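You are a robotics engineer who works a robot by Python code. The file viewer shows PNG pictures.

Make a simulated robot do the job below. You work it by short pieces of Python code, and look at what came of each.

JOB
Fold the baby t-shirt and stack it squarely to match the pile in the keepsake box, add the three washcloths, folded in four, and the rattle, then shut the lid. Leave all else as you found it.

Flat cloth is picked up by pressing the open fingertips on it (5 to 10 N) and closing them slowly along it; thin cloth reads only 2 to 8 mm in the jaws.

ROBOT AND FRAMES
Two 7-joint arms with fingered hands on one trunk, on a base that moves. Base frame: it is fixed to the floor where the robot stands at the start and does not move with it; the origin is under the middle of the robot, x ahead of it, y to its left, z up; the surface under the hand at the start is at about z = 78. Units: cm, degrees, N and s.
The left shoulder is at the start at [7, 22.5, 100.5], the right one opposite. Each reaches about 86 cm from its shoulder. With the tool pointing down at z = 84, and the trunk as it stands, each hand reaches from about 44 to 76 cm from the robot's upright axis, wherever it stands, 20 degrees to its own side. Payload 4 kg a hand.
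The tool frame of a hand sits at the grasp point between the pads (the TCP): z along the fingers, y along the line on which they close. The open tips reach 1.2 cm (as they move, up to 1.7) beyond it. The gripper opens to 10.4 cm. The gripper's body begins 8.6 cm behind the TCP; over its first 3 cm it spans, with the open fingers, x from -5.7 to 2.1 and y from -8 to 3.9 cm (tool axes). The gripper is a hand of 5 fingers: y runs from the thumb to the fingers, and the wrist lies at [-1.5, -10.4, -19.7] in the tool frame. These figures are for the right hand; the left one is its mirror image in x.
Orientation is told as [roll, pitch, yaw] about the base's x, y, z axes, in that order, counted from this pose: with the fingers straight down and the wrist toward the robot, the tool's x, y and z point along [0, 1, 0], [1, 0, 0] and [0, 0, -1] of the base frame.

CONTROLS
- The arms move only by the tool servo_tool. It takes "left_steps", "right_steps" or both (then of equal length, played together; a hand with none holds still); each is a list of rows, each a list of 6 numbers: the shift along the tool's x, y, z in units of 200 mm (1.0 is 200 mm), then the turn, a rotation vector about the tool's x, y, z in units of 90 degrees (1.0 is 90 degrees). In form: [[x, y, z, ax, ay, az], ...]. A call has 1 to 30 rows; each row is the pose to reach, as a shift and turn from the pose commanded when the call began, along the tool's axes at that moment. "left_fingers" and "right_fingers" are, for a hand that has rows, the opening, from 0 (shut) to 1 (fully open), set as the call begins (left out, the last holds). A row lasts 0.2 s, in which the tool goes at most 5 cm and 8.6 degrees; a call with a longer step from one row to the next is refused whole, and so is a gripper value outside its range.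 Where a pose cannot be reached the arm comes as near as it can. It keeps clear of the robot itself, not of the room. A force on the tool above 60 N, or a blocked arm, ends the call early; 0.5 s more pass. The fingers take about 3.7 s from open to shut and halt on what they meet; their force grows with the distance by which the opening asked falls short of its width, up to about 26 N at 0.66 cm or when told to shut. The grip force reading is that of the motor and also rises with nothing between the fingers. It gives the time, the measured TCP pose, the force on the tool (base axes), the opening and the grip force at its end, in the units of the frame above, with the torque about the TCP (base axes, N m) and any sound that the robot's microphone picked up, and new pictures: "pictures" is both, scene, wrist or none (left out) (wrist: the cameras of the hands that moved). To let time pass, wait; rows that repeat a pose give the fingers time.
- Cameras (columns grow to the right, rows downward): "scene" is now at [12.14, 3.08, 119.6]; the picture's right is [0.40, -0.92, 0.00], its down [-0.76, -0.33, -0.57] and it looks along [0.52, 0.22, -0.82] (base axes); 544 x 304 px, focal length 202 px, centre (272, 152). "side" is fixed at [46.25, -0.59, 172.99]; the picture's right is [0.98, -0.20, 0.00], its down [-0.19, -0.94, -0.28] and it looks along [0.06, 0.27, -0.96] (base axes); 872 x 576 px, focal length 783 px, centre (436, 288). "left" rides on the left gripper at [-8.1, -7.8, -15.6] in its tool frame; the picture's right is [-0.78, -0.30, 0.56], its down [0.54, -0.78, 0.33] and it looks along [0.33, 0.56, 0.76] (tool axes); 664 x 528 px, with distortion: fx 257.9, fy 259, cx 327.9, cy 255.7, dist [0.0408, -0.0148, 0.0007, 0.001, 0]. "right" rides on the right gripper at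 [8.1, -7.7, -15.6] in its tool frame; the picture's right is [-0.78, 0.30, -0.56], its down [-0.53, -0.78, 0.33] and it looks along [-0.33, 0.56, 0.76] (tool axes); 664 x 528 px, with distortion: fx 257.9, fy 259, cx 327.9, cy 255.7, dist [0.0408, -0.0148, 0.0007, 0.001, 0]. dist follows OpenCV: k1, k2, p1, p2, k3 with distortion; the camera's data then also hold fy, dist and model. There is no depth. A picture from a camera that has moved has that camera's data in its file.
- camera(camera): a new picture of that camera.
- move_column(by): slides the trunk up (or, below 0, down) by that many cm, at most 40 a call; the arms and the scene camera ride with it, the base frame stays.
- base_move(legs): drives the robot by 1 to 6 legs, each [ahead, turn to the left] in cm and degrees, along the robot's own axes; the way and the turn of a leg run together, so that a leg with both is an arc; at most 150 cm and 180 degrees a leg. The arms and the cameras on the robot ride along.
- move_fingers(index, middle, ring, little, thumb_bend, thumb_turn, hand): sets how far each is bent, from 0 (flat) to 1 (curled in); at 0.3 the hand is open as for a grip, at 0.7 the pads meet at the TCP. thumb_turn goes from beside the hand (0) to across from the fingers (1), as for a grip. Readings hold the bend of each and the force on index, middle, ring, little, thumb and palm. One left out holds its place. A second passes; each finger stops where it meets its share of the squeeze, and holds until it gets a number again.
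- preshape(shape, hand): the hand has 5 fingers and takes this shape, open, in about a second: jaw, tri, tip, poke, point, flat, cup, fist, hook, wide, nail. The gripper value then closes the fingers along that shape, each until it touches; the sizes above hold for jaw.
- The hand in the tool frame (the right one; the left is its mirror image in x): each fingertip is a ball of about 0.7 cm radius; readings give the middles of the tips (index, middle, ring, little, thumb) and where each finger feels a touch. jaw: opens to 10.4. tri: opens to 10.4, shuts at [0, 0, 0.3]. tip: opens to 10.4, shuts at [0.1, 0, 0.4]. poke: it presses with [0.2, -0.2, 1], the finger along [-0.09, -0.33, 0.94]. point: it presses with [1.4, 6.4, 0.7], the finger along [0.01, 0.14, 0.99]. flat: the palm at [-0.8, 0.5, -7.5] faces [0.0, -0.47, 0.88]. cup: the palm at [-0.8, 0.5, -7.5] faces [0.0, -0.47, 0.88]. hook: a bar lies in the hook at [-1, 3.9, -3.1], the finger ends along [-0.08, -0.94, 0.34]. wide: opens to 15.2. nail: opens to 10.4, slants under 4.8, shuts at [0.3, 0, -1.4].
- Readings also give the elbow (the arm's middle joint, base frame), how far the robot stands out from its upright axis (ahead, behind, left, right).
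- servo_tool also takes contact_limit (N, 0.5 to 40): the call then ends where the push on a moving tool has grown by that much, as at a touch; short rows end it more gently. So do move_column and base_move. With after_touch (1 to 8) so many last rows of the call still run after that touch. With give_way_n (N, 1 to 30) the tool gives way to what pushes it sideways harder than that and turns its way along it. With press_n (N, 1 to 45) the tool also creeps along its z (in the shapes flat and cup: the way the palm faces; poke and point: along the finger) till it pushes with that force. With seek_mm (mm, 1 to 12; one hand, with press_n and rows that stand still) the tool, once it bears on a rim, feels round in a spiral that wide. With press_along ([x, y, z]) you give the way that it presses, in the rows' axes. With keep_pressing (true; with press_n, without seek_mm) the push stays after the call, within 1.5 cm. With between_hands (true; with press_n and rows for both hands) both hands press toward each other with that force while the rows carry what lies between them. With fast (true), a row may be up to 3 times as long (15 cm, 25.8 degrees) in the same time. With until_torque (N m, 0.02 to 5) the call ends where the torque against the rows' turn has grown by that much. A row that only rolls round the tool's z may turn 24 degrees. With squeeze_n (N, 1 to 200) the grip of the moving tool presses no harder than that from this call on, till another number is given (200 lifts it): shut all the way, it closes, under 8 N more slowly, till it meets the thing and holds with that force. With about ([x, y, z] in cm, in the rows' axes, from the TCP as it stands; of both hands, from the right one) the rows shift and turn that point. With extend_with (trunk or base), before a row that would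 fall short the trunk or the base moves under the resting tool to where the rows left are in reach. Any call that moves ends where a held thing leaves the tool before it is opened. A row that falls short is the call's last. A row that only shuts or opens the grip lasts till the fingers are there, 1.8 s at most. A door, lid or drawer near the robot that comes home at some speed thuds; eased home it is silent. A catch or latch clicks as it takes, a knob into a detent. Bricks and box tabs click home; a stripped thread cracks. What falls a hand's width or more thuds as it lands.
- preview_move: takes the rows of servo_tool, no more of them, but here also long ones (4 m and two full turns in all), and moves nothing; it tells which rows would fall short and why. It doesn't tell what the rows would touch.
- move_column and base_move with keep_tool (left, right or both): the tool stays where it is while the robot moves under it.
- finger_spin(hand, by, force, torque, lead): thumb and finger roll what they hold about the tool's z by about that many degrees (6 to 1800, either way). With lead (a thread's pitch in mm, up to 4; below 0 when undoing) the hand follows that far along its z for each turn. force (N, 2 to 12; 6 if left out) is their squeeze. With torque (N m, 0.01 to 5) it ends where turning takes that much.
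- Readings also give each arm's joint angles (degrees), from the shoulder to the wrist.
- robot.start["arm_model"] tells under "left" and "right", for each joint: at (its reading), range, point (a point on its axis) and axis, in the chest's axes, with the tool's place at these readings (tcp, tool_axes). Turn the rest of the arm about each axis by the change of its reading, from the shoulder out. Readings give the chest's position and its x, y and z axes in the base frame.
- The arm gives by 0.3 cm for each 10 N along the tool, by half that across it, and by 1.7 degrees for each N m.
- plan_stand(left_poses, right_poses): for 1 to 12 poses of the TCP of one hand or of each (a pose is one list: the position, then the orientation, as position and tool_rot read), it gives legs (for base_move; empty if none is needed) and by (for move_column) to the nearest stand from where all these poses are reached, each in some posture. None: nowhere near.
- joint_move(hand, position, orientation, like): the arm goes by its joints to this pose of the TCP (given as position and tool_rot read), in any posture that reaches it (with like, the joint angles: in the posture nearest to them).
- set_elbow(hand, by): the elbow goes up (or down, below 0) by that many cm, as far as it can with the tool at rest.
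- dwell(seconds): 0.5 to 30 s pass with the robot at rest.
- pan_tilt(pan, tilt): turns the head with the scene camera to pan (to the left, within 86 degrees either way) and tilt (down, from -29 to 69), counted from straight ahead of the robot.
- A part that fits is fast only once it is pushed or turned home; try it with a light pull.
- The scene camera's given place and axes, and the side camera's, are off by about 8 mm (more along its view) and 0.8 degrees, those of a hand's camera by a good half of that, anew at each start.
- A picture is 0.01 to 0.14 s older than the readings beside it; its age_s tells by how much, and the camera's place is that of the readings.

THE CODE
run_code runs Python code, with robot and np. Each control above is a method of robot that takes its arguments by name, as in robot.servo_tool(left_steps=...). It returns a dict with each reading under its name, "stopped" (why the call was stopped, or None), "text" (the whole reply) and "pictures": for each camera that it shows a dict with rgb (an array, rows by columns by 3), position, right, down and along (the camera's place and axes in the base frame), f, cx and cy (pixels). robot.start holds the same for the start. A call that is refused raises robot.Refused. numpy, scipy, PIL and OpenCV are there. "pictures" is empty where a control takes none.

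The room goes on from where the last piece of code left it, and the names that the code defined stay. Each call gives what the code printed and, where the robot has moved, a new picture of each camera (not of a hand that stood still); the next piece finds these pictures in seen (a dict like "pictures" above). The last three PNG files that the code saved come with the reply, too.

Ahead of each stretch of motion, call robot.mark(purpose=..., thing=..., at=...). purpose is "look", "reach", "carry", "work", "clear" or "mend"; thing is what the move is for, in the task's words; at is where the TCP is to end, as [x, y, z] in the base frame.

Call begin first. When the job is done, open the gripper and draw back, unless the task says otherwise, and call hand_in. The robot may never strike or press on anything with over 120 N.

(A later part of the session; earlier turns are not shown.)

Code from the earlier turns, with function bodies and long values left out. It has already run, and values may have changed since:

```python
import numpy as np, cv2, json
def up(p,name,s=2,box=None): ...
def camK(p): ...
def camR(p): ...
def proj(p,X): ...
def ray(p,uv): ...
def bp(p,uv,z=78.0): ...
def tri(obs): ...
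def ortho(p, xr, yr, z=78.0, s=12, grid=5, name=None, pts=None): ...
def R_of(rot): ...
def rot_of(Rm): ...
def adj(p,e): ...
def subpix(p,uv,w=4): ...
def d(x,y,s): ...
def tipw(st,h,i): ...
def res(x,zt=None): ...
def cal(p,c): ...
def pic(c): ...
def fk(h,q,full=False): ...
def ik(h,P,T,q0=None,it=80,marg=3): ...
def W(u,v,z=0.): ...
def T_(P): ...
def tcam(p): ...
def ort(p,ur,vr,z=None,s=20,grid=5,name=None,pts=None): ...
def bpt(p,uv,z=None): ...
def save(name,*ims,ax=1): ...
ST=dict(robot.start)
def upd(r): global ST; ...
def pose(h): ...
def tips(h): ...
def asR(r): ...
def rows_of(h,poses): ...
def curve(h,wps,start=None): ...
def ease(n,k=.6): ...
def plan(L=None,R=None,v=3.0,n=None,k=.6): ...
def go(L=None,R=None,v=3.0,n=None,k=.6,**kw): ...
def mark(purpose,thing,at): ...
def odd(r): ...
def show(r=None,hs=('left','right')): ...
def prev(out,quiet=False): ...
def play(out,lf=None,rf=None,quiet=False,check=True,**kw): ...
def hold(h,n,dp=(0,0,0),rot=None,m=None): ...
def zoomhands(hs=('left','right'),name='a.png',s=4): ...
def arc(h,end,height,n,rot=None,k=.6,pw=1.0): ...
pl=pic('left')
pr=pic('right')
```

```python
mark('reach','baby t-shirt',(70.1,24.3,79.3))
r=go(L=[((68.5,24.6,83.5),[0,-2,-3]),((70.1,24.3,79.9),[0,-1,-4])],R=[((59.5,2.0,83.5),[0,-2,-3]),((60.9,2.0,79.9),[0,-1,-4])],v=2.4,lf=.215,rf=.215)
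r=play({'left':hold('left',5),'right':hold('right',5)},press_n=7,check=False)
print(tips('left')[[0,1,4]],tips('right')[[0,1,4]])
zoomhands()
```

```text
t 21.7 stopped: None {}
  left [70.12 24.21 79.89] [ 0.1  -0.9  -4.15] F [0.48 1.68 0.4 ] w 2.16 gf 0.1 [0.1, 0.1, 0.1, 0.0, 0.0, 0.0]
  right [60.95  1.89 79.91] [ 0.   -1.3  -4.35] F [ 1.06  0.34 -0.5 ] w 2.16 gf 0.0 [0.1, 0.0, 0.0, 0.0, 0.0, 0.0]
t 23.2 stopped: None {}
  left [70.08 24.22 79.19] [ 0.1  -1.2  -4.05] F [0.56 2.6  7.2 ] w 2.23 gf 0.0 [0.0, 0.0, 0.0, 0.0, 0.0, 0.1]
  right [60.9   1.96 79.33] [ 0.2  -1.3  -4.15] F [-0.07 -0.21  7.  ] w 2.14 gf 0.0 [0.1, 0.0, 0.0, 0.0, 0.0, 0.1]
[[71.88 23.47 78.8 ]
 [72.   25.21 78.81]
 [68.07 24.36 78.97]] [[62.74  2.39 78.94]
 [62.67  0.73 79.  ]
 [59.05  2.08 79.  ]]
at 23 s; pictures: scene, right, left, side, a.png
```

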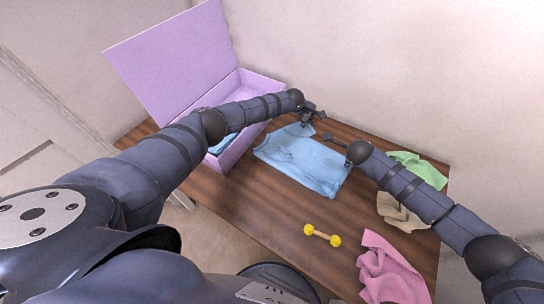

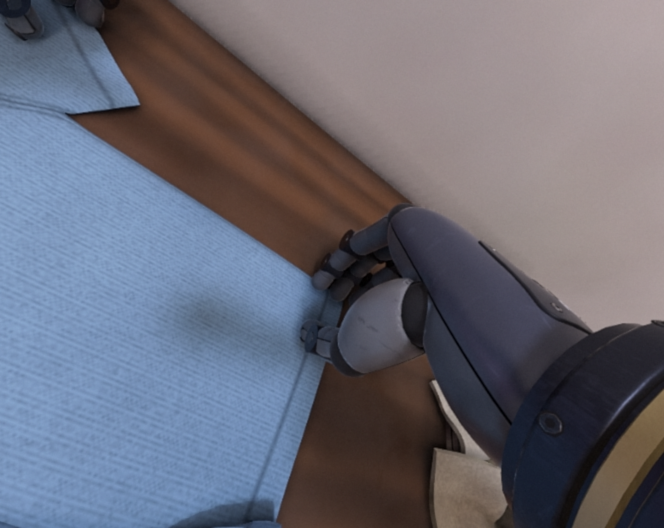

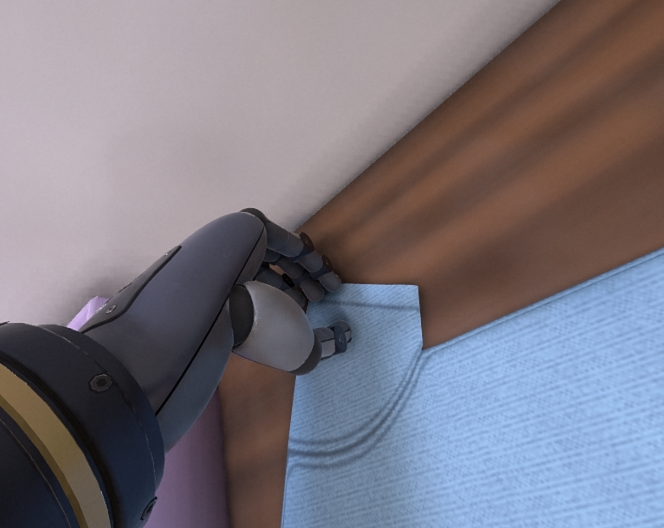

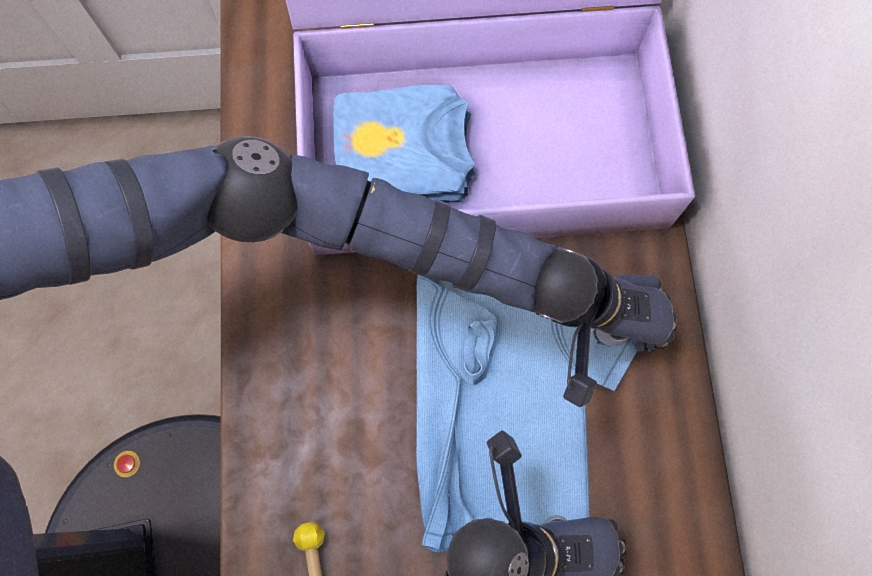

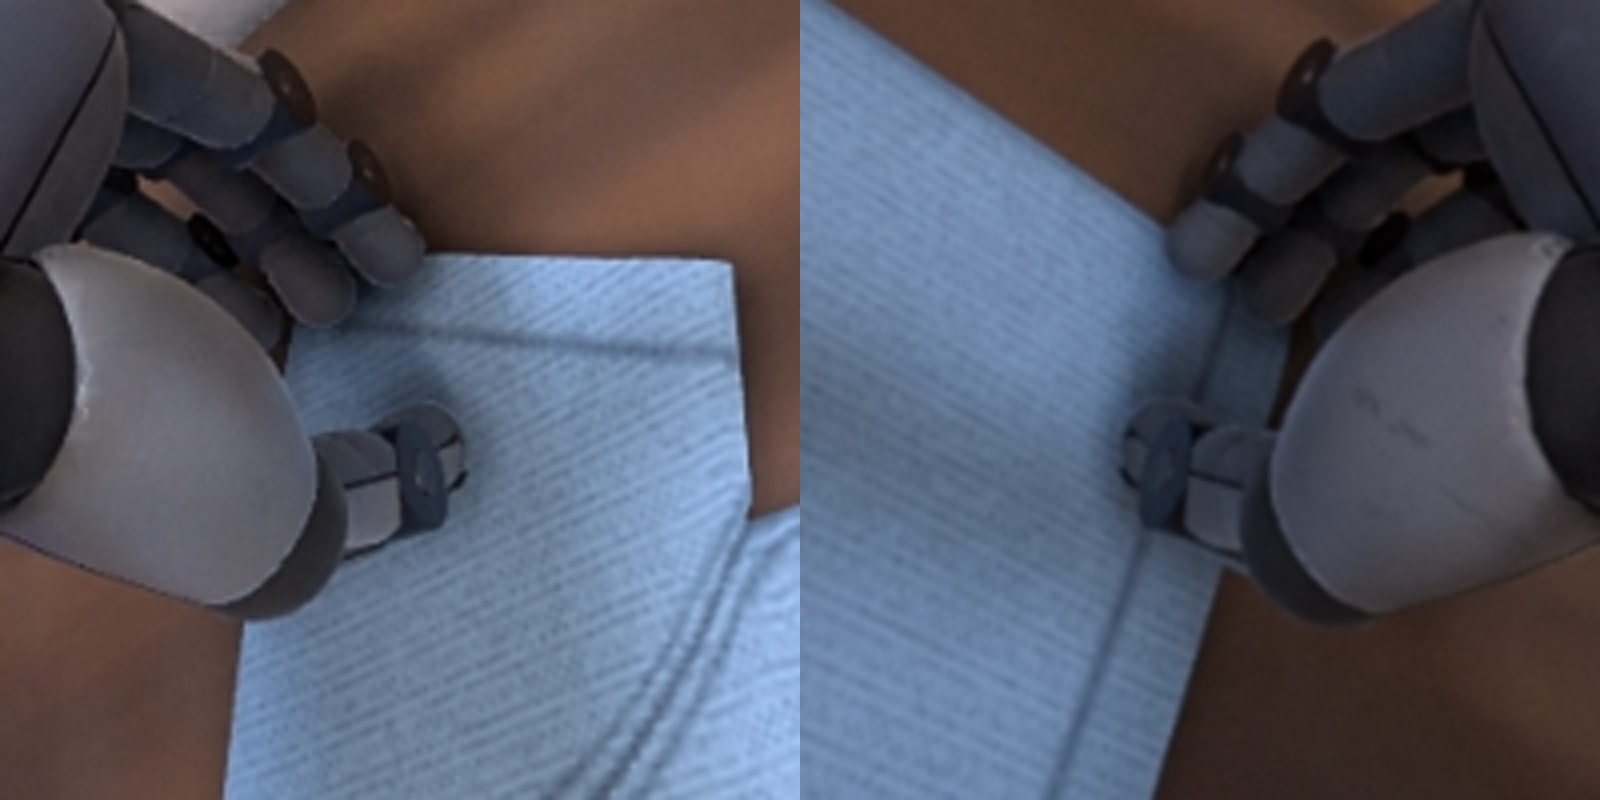

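```python
mark('work','baby t-shirt',(69,24.3,79.2))
r=play({'left':hold('left',7,(-1.1,0.08,0),m=4),'right':hold('right',7,(0.8,-0.05,0),m=4)},lf=0,rf=0,press_n=7,check=False)
print(tips('left')[[0,1,4]],tips('right')[[0,1,4]])
zoomhands(); ort(pic('side'),(38,76),(-2,40),s=20,grid=2,name='b.png')
```

```text
t 25.1 stopped: None {}
  left [68.98 24.32 79.12] [ 0.1  -1.2  -4.15] F [1.92 2.27 3.7 ] w 0.0 gf 26.2 [0.0, 0.1, 0.0, 0.0, 0.1, 0.1]
  right [61.64  1.98 79.34] [ 0.2  -1.4  -4.15] F [-0.5  -0.07  5.2 ] w 0.0 gf 26.5 [0.0, 0.0, 0.1, 0.0, 0.0, 0.1]
[[68.86 23.63 78.84]
 [69.34 25.36 78.73]
 [69.3  24.46 79.06]] [[61.94  2.62 78.91]
 [61.81  0.91 78.98]
 [60.8   1.87 78.91]]
at 25 s; pictures: scene, right, left, side, a.png, b.png
```

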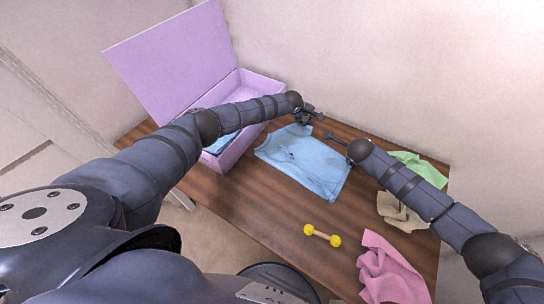

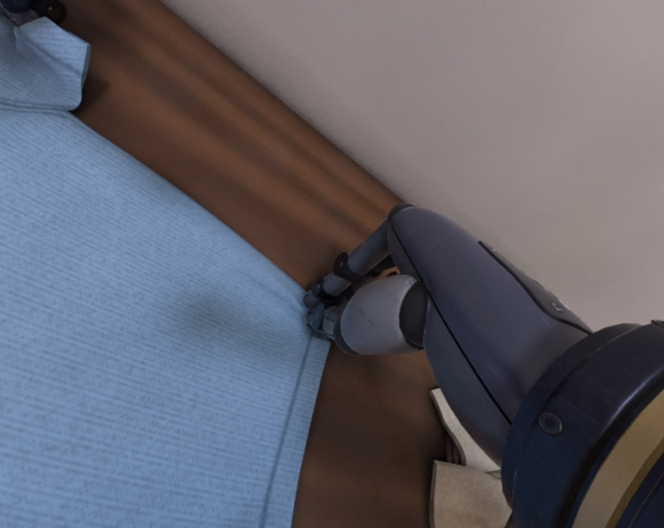

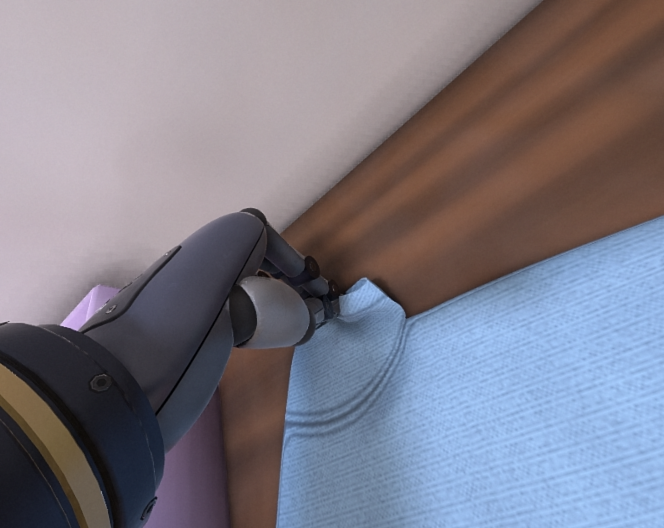

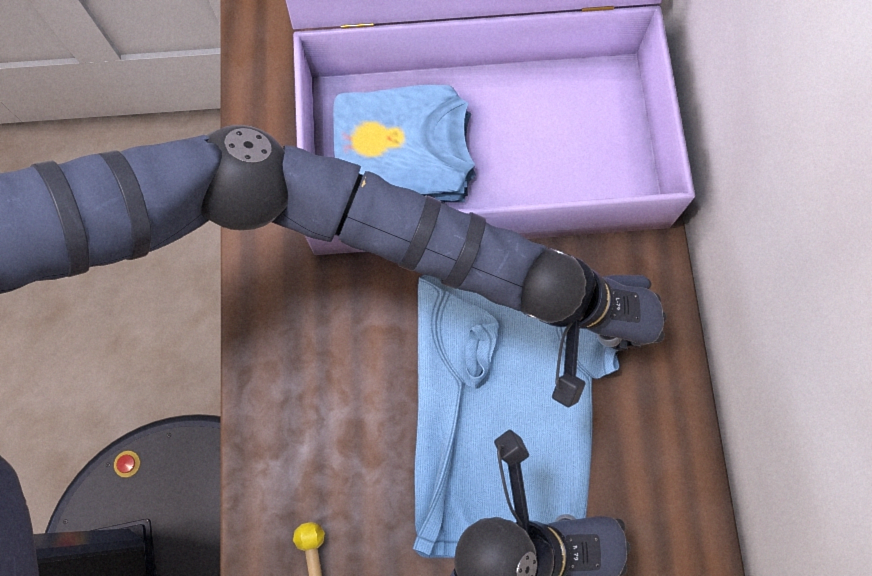

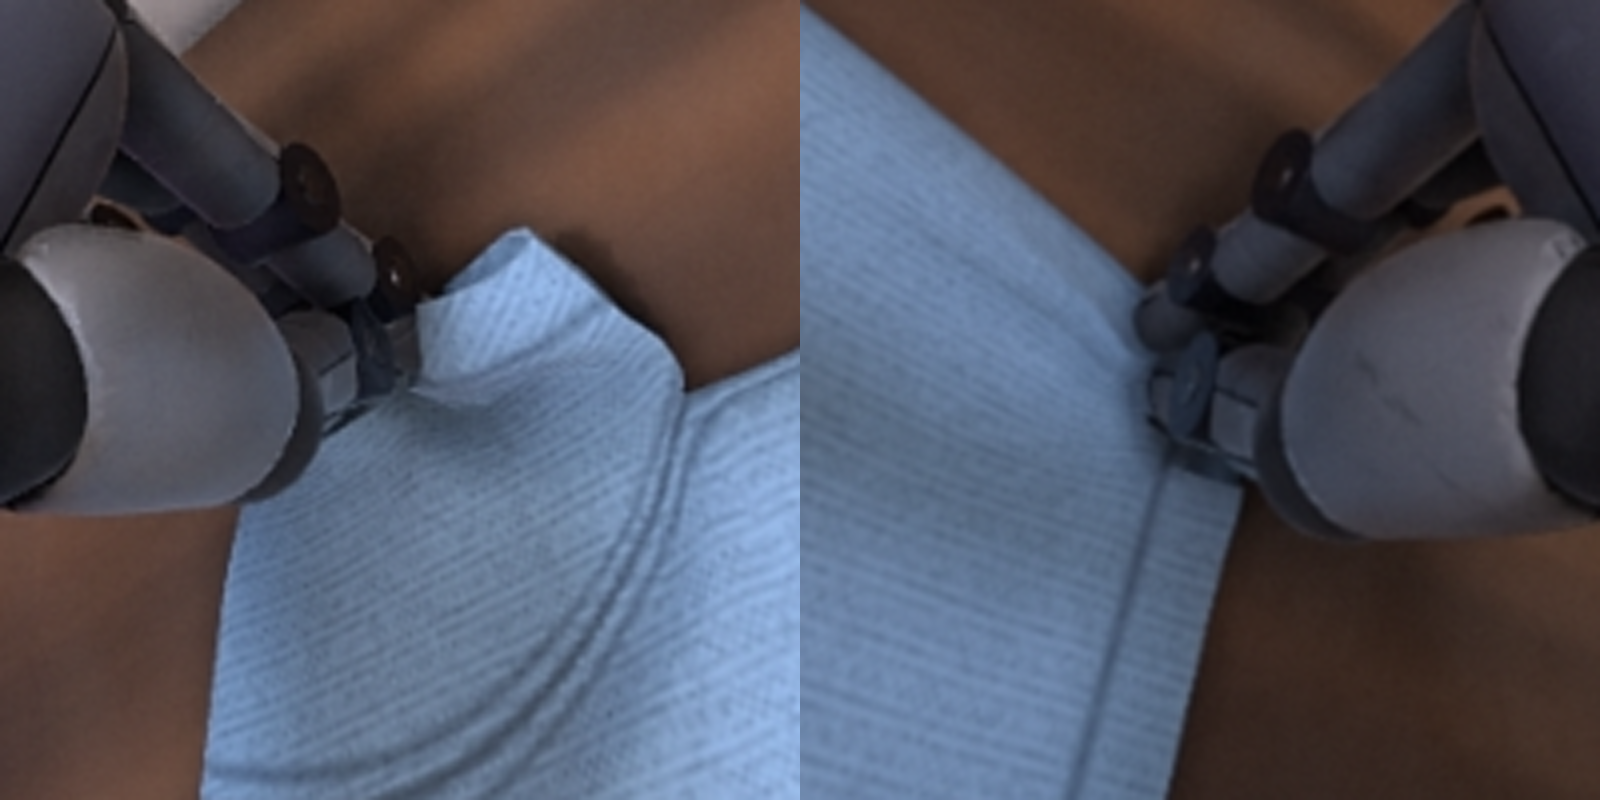

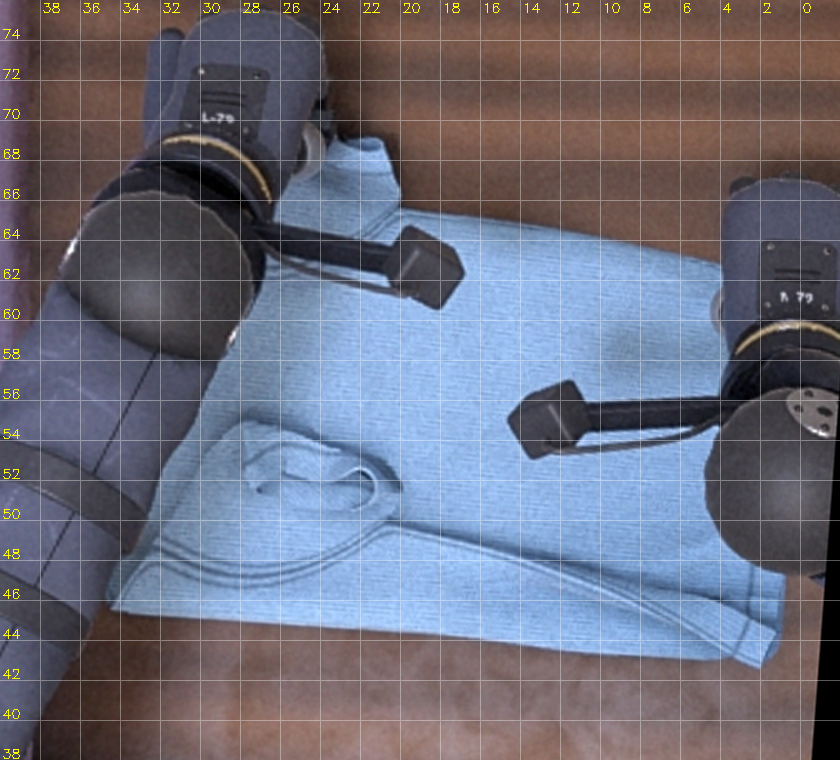

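```python
o={'left':arc('left',(51.0,25.7,81.0),6.3,14,[0,-22,-4.5]),'right':arc('right',(55.3,2.4,80.3),2.6,14,[0,-25,-4.5])}
mark('work','baby t-shirt',(51,25.7,81))
r=play(o)
zoomhands(); ort(pic('side'),(38,76),(-2,40),s=20,grid=2,name='b.png')
```

```text
t 28.5 stopped: None {}
  left [51.02 25.69 80.66] [ -0.2  -22.    -4.15] F [0.33 2.06 0.7 ] w 0.0 gf 20.0 [0.0, 0.0, 0.1, 0.1, 0.0, 0.0]
  right [55.43  2.29 79.96] [ -0.4  -24.9   -4.15] F [0.83 0.61 0.4 ] w 0.0 gf 25.7 [0.0, 0.1, 0.0, 0.0, 0.0, 0.0]
at 28 s; pictures: scene, right, left, side, a.png, b.png
```

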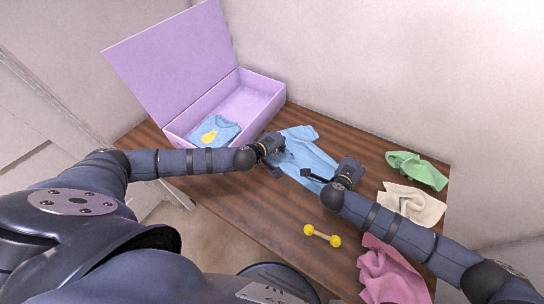

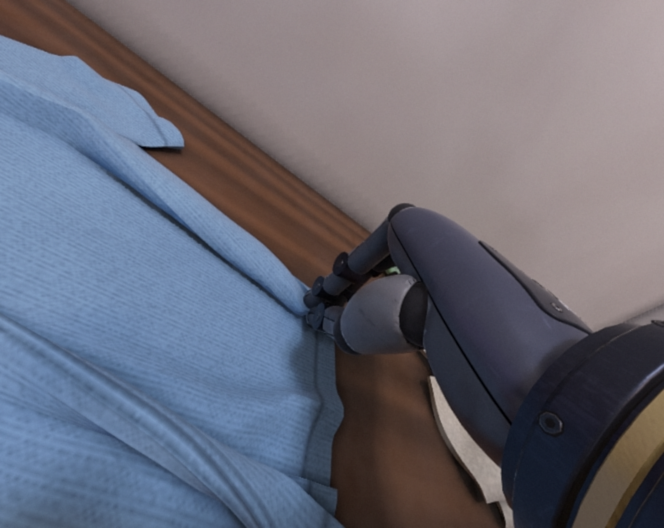

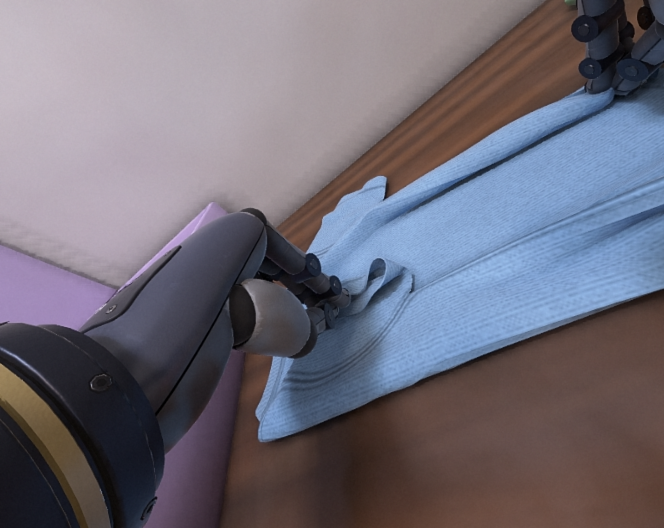

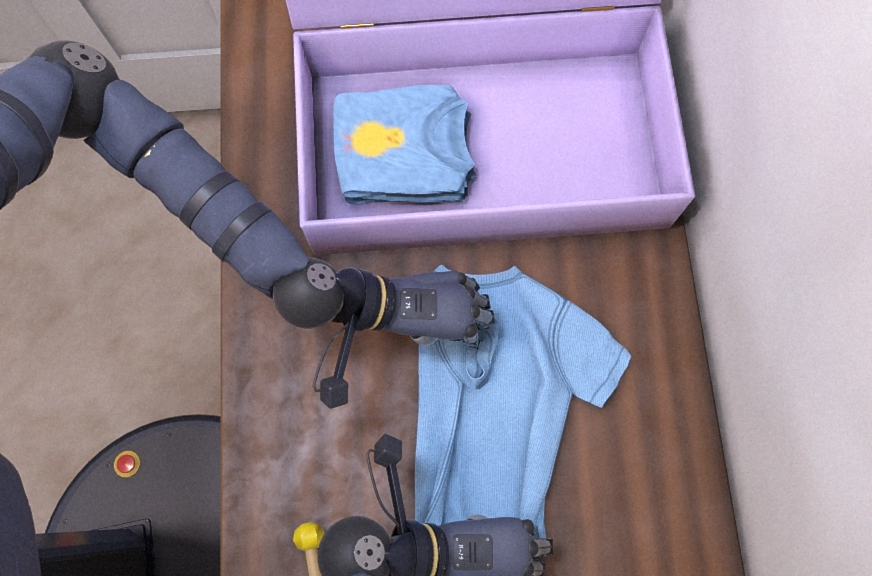

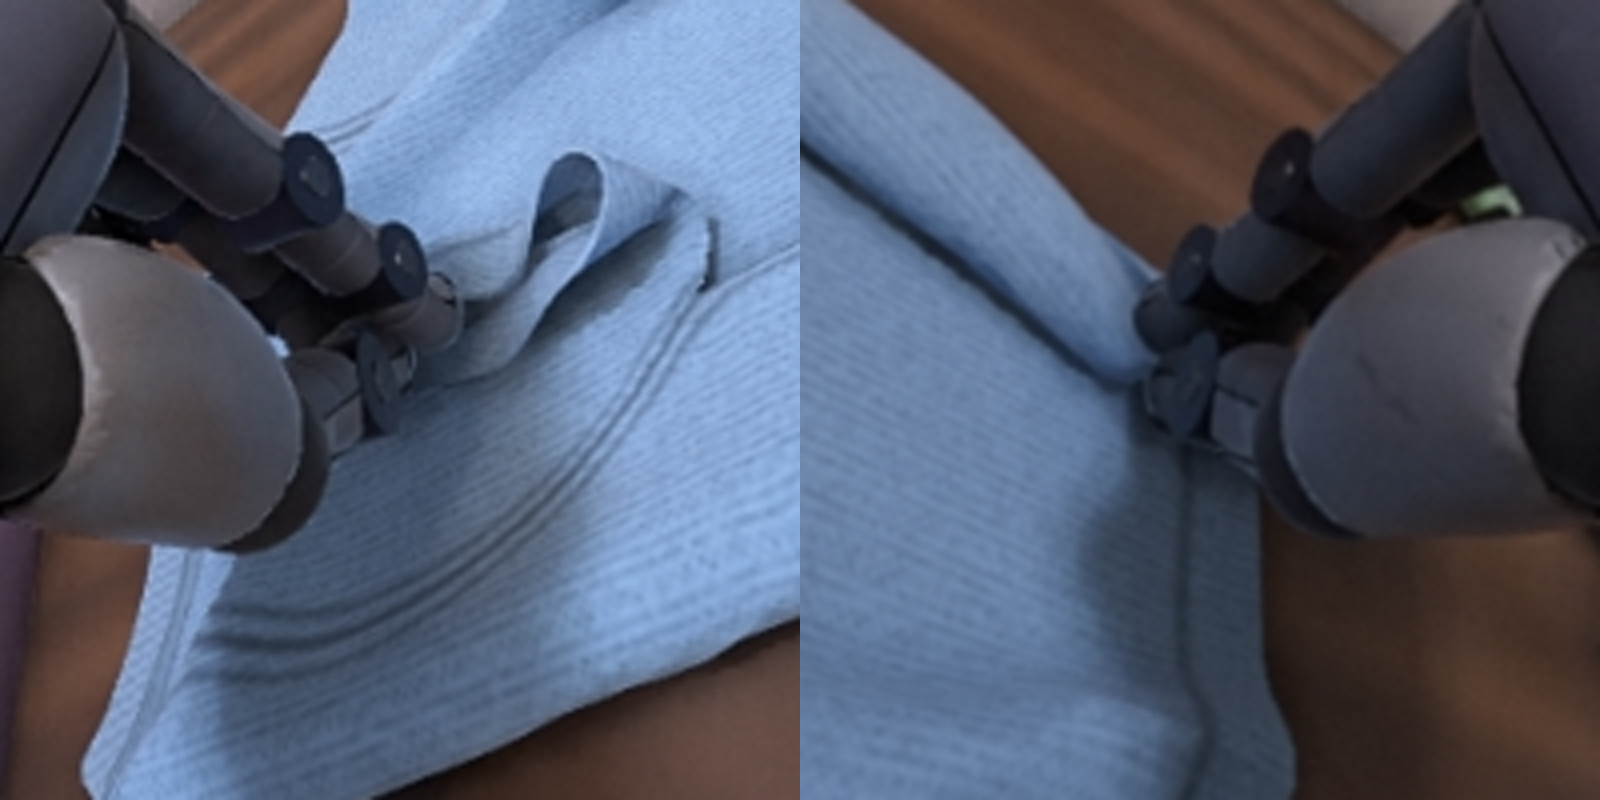

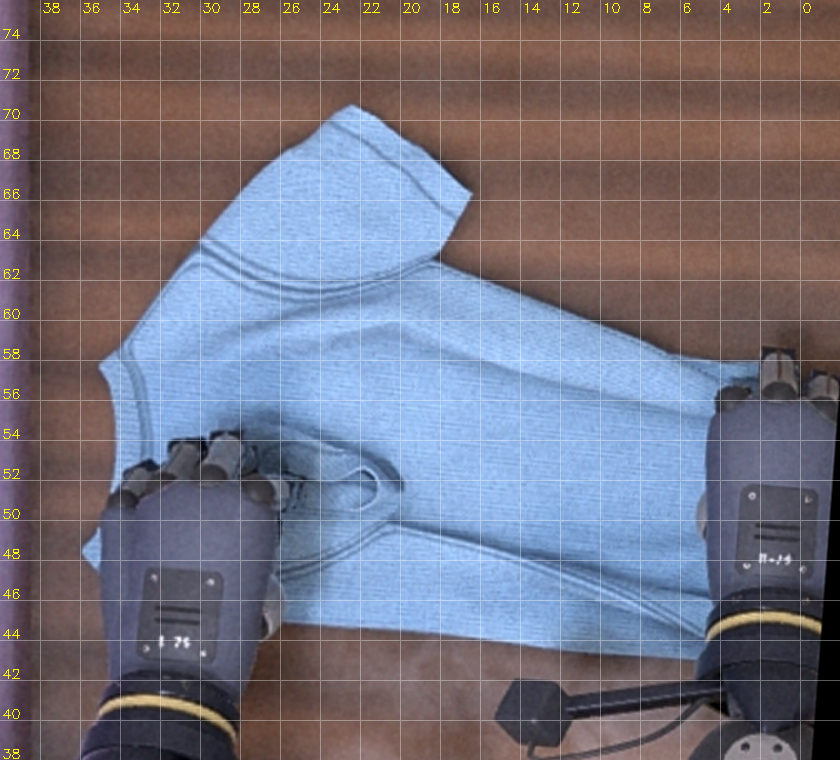

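```python
mark('mend','baby t-shirt',(67.3,22.4,79.2))
r=go(L=[((53,25.4,84.5),[0,-18,-6]),((65.5,22.8,84),[0,-5,-14]),((67.3,22.4,79.9),[0,-3,-15])],v=2.4,lf=.31)
r=play({'left':hold('left',5)},press_n=8,check=False)
print(tips('left')[[0,1,4]],ST['left_fingertips'])
zoomhands(('left',))
```

```text
t 31.1 stopped: None {}
  left [67.26 22.36 79.82] [  0.1   -2.7  -15.15] F [0.61 1.49 0.5 ] w 3.33 gf 0.1 [0.0, 0.1, 0.1, 0.0, 0.0, 0.0]
t 32.5 stopped: None {}
  left [67.33 22.3  79.32] [  0.1   -2.7  -15.15] F [0.19 3.86 9.6 ] w 3.16 gf 0.0 [0.1, 0.0, 0.0, 0.0, 0.0, 0.0]
[[69.49 21.18 79.02]
 [69.89 22.76 78.99]
 [65.08 23.08 78.93]] [[-0.52, 2.36, 0.41], [1.11, 2.33, 0.44], [2.61, 2.39, -0.01], [4.3, 2.44, -1.3], [0.16, -2.39, 0.28]]
at 33 s; pictures: scene, left, side, a.png
```

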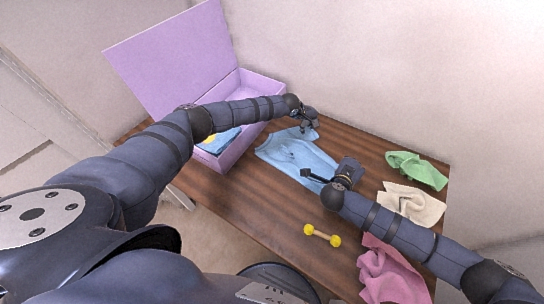

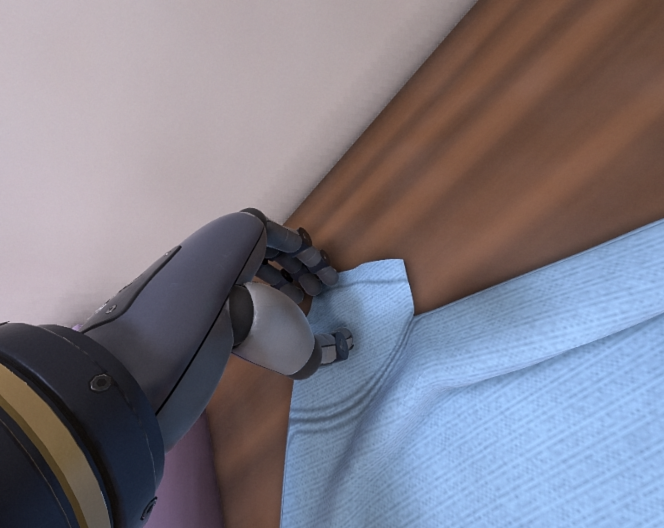

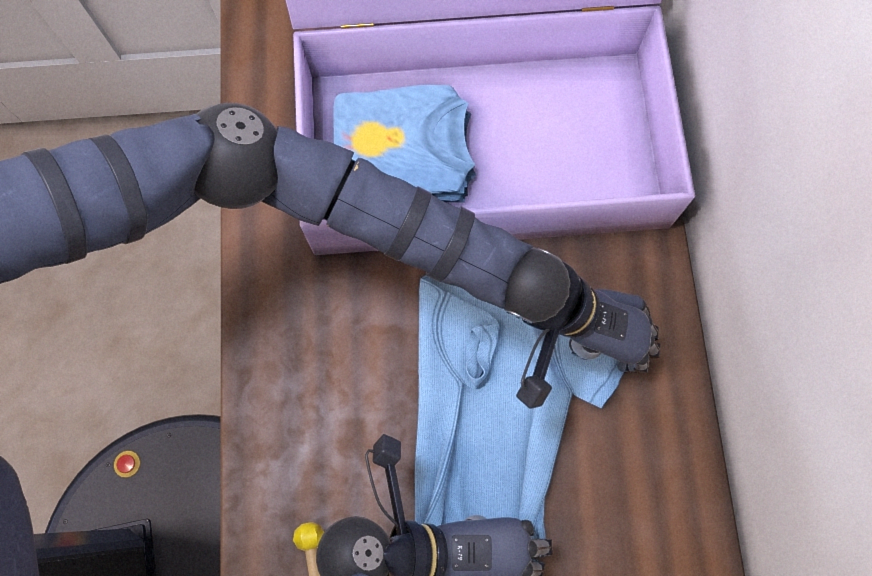

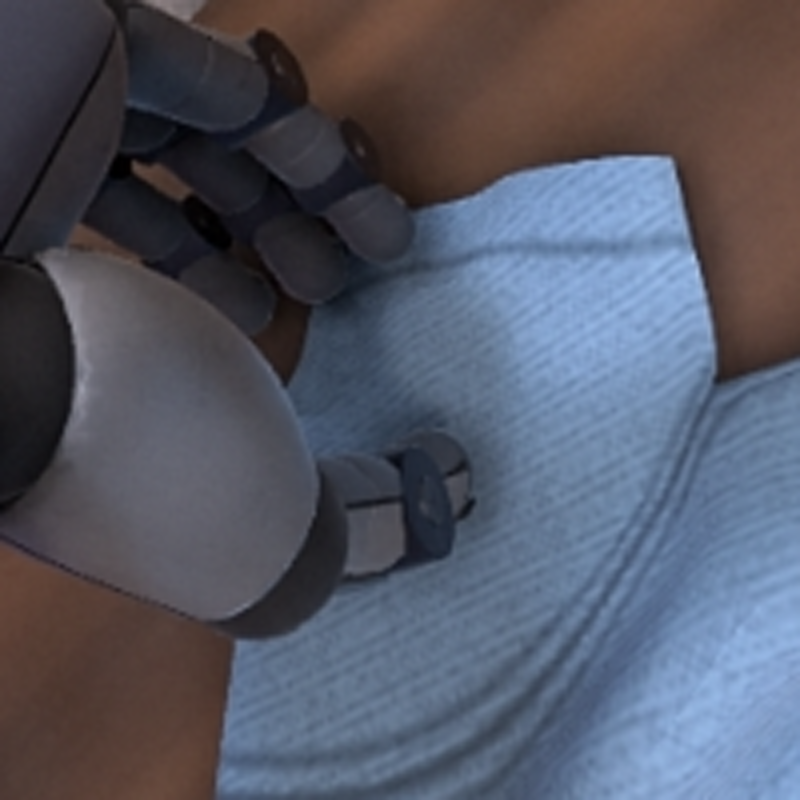

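```python
r=play({'left':hold('left',8)},lf=0,press_n=8,check=False)
print(tips('left')[[0,1,4]],ST['left_fingertips'])
zoomhands(('left',))
```

```text
t 36.0 stopped: None {}
  left [67.34 22.23 79.27] [  0.    -3.1  -15.15] F [-0.38  2.87  9.  ] w 0.0 gf 25.9 [0.0, 0.1, 0.0, 0.0, 0.0, 0.0]
[[67.68 21.44 78.76]
 [67.9  23.49 78.8 ]
 [66.87 22.45 78.86]] [[-0.68, 0.5, 0.54], [1.36, 0.18, 0.48], [2.68, 0.06, 0.03], [4.36, 0.14, -1.2], [0.09, -0.54, 0.38]]
at 36 s; pictures: scene, left, side, a.png
```

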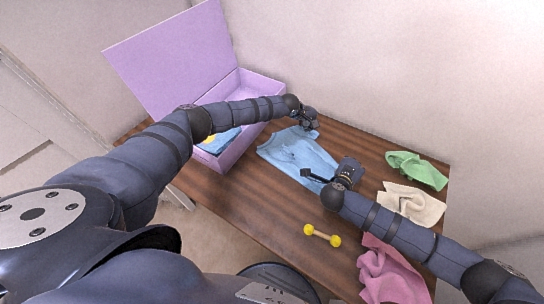

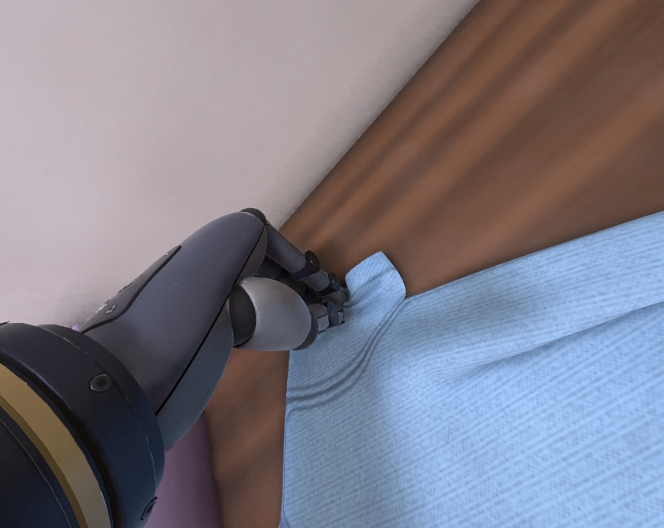

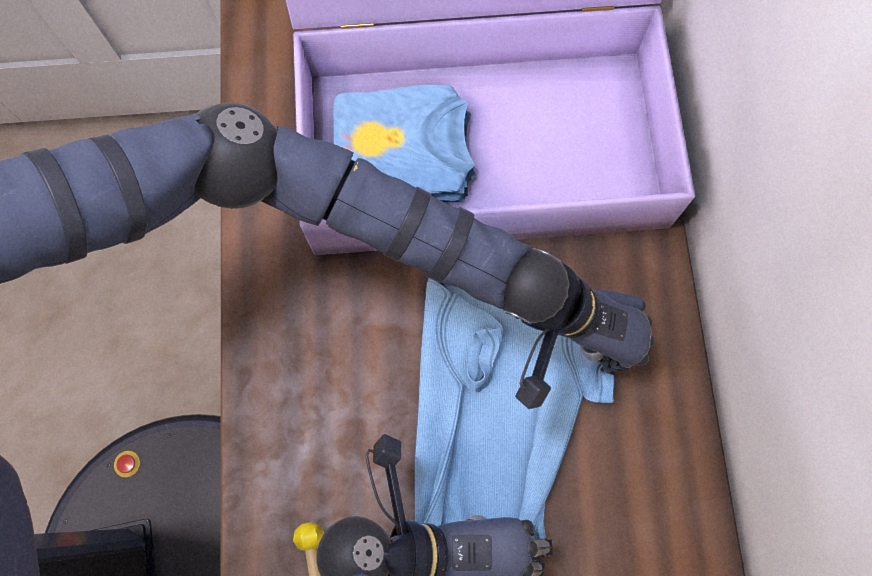

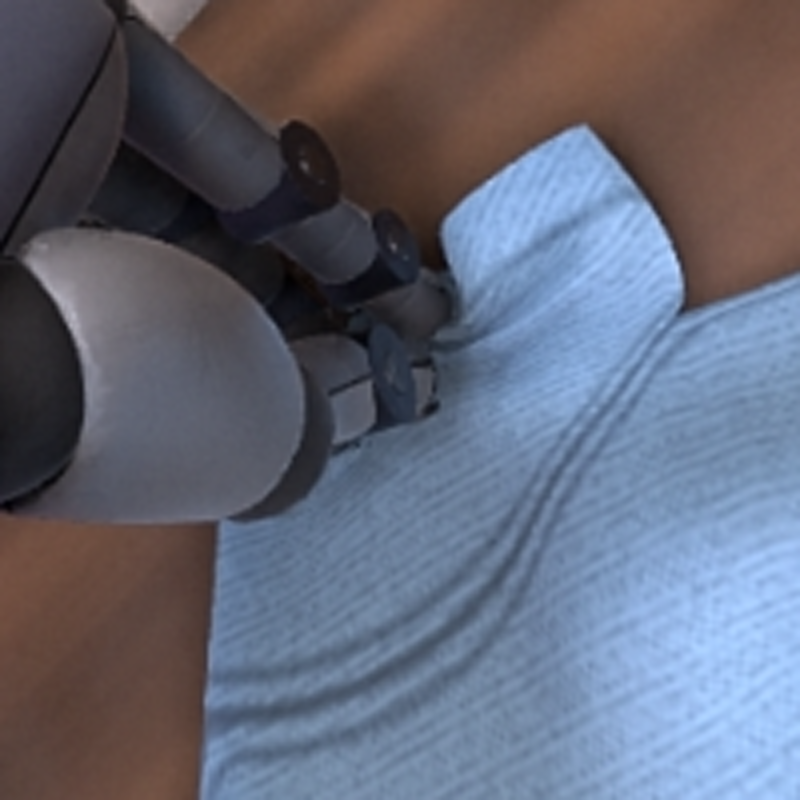

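```python
ps=pic('side')
def bluemask(im):
    a=im.astype(float); return (a[...,2]>a[...,0]+35)&(a[...,1]>a[...,0]+15)&(a[...,2]>130)
def edges(p,ur,vr,vs,mask=bluemask,z=None):
    im=ort(p,ur,vr,z=z,s=10,grid=0); m=mask(im)
    for v in vs:
        c=m[:,int((vr[1]-v)*10)]; i=np.where(c)[0]
        if len(i): print('v',v,'u %.1f..%.1f'%(ur[1]-(i.max()+1)/10,ur[1]-i.min()/10),end=' | ')
    print()
edges(ps,(38,76),(-2,38),[33,30,25,20,15,10,6])
mark('work','baby t-shirt',(51.8,26,81.3))
p0,_=pose('left')
wp=[((66.3,23.3,83.5),[0,-5,-12]),((63.6,24.4,87.2),[0,-8,-9]),((60.3,25.0,88.4),[0,-11,-7]),((55.5,25.6,86.5),[0,-16,-6]),((52.0,26.0,81.6),[0,-20,-6])]
r=go(L=wp,n=14)
ps=pic('side');edges(ps,(38,76),(-2,38),[33,30,25,20,15,10,6])
zoomhands(); ort(ps,(38,76),(-2,40),s=20,grid=2,name='b.png')
```

```text
v 33 u 46.5..48.5 | v 30 u 46.0..54.6 | v 25 u 45.2..63.6 | v 20 u 44.6..68.3 | v 15 u 43.9..62.8 | v 10 u 43.4..60.4 | v 6 u 43.1..58.2 | 
t 39.3 stopped: None {}
  left [51.94 26.06 81.07] [  0.2  -19.7   -6.25] F [2.07 1.89 0.2 ] w 0.0 gf 26.2 [0.1, 0.0, 0.0, 0.0, 0.0, 0.0]
v 33 u 54.0..60.0 | v 30 u 55.4..59.9 | v 25 u 45.2..59.2 | v 20 u 44.6..58.5 | v 15 u 43.9..58.1 | v 10 u 43.5..57.7 | v 6 u 43.2..57.7 |
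at 39 s; pictures: scene, left, side, a.png, b.png
```

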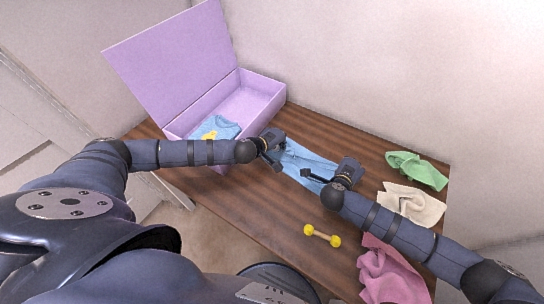

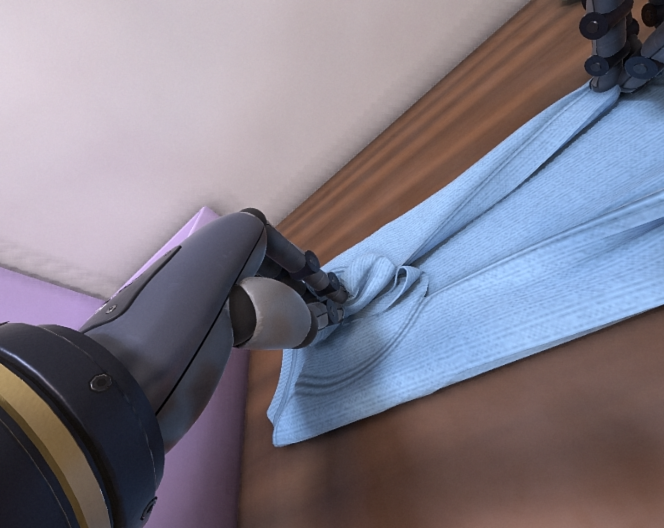

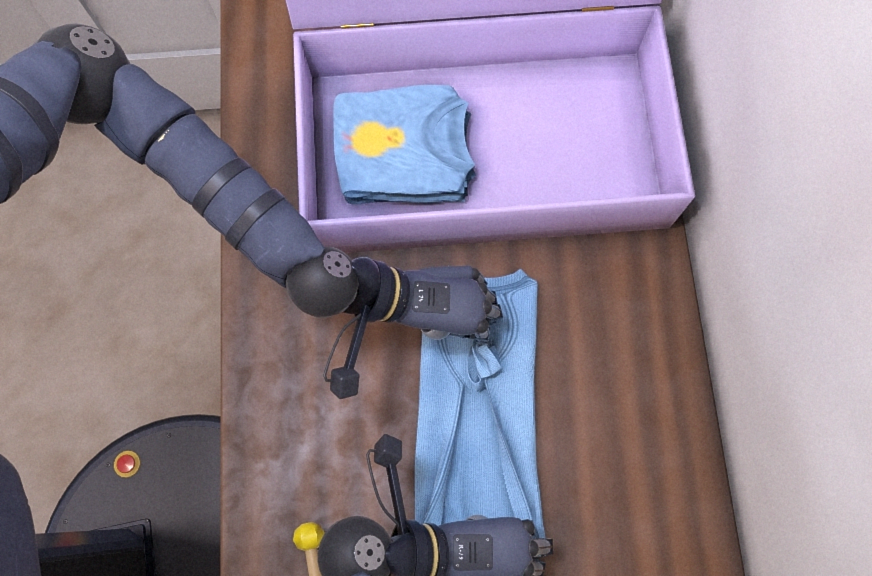

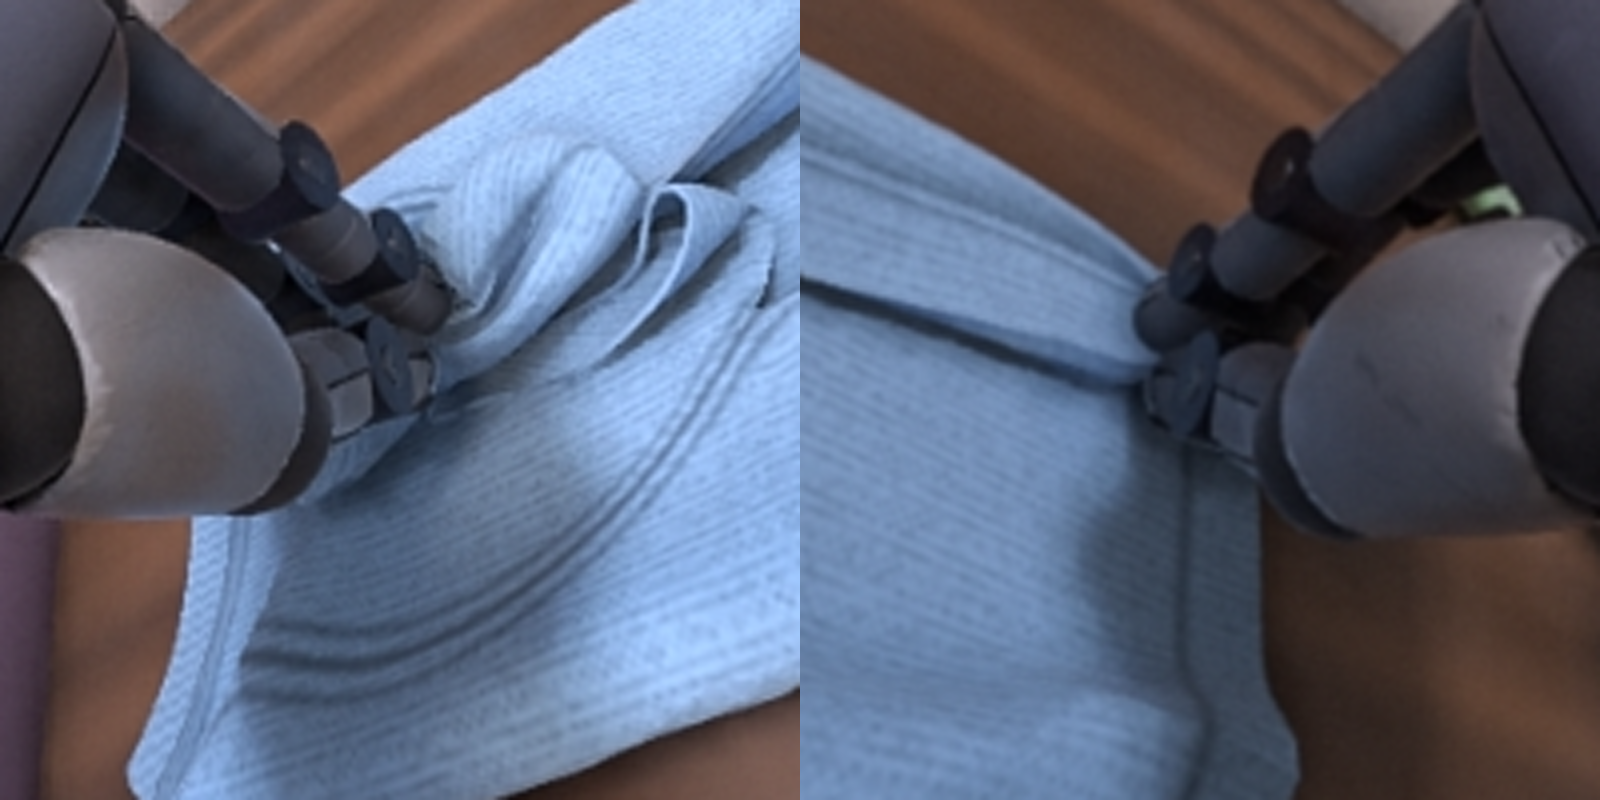

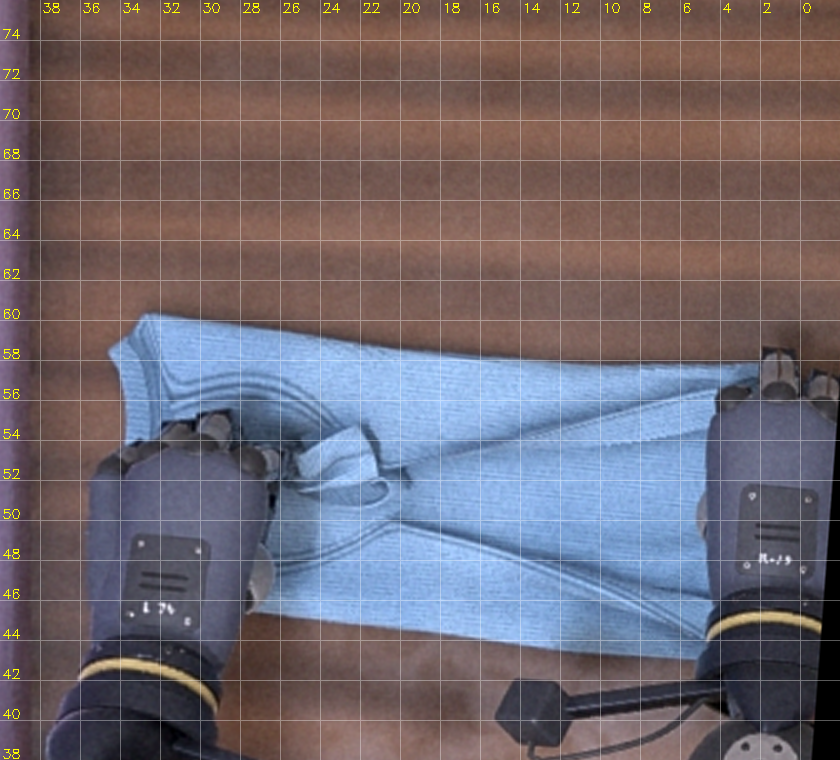

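```python
def cat(*os):
    out={}
    for o in os:
        for h,ps in o.items(): out.setdefault(h,[]).extend(ps)
    return out
def pad(o):
    n=max(len(v) for v in o.values())
    return {h:v+[v[-1]]*(n-len(v)) for h,v in o.items()}
mark('clear','baby t-shirt',(53,29,88))
o=plan(L=[((52.2,26.0,84.5),[0,-16,-14]),((53,28.5,88),[0,0,-96])],R=[((55.4,2.2,84),[0,-20,-4]),((48,-10,94),[0,0,0])],v=3.6)
o=cat({'left':hold('left',2),'right':hold('right',2)},o)
print(len(o['left']))
r=play(o,lf=.33,rf=.3)
print(ST['left_joint angles'])
pl=pic('left');ps=pic('side');pc=pic('scene')
save('a.png',ort(pl,(38,68),(-2,40),z=78.5,s=21,grid=2),ort(ps,(38,68),(-2,40),z=78.5,s=21,grid=2))
```

```text
17
t 43.8 stopped: None {}
  left [53.05 28.43 88.1 ] [  0.1   -0.4  -95.95] F [1.3  1.58 0.  ] w 3.49 gf 0.0 [0.1, 0.0, 0.0, 0.0, 0.0, 0.0]
  right [ 47.93 -10.02  93.96] [ 0.    0.1  -0.25] F [ 0.4   0.05 -0.4 ] w 3.01 gf 0.0 [0.0, 0.0, 0.0, 0.1, 0.0, 0.0]
[77.0, 40.7, -94.5, 66.0, 125.3, -69.8, -90.0]
at 44 s; pictures: scene, right, left, side, a.png
```

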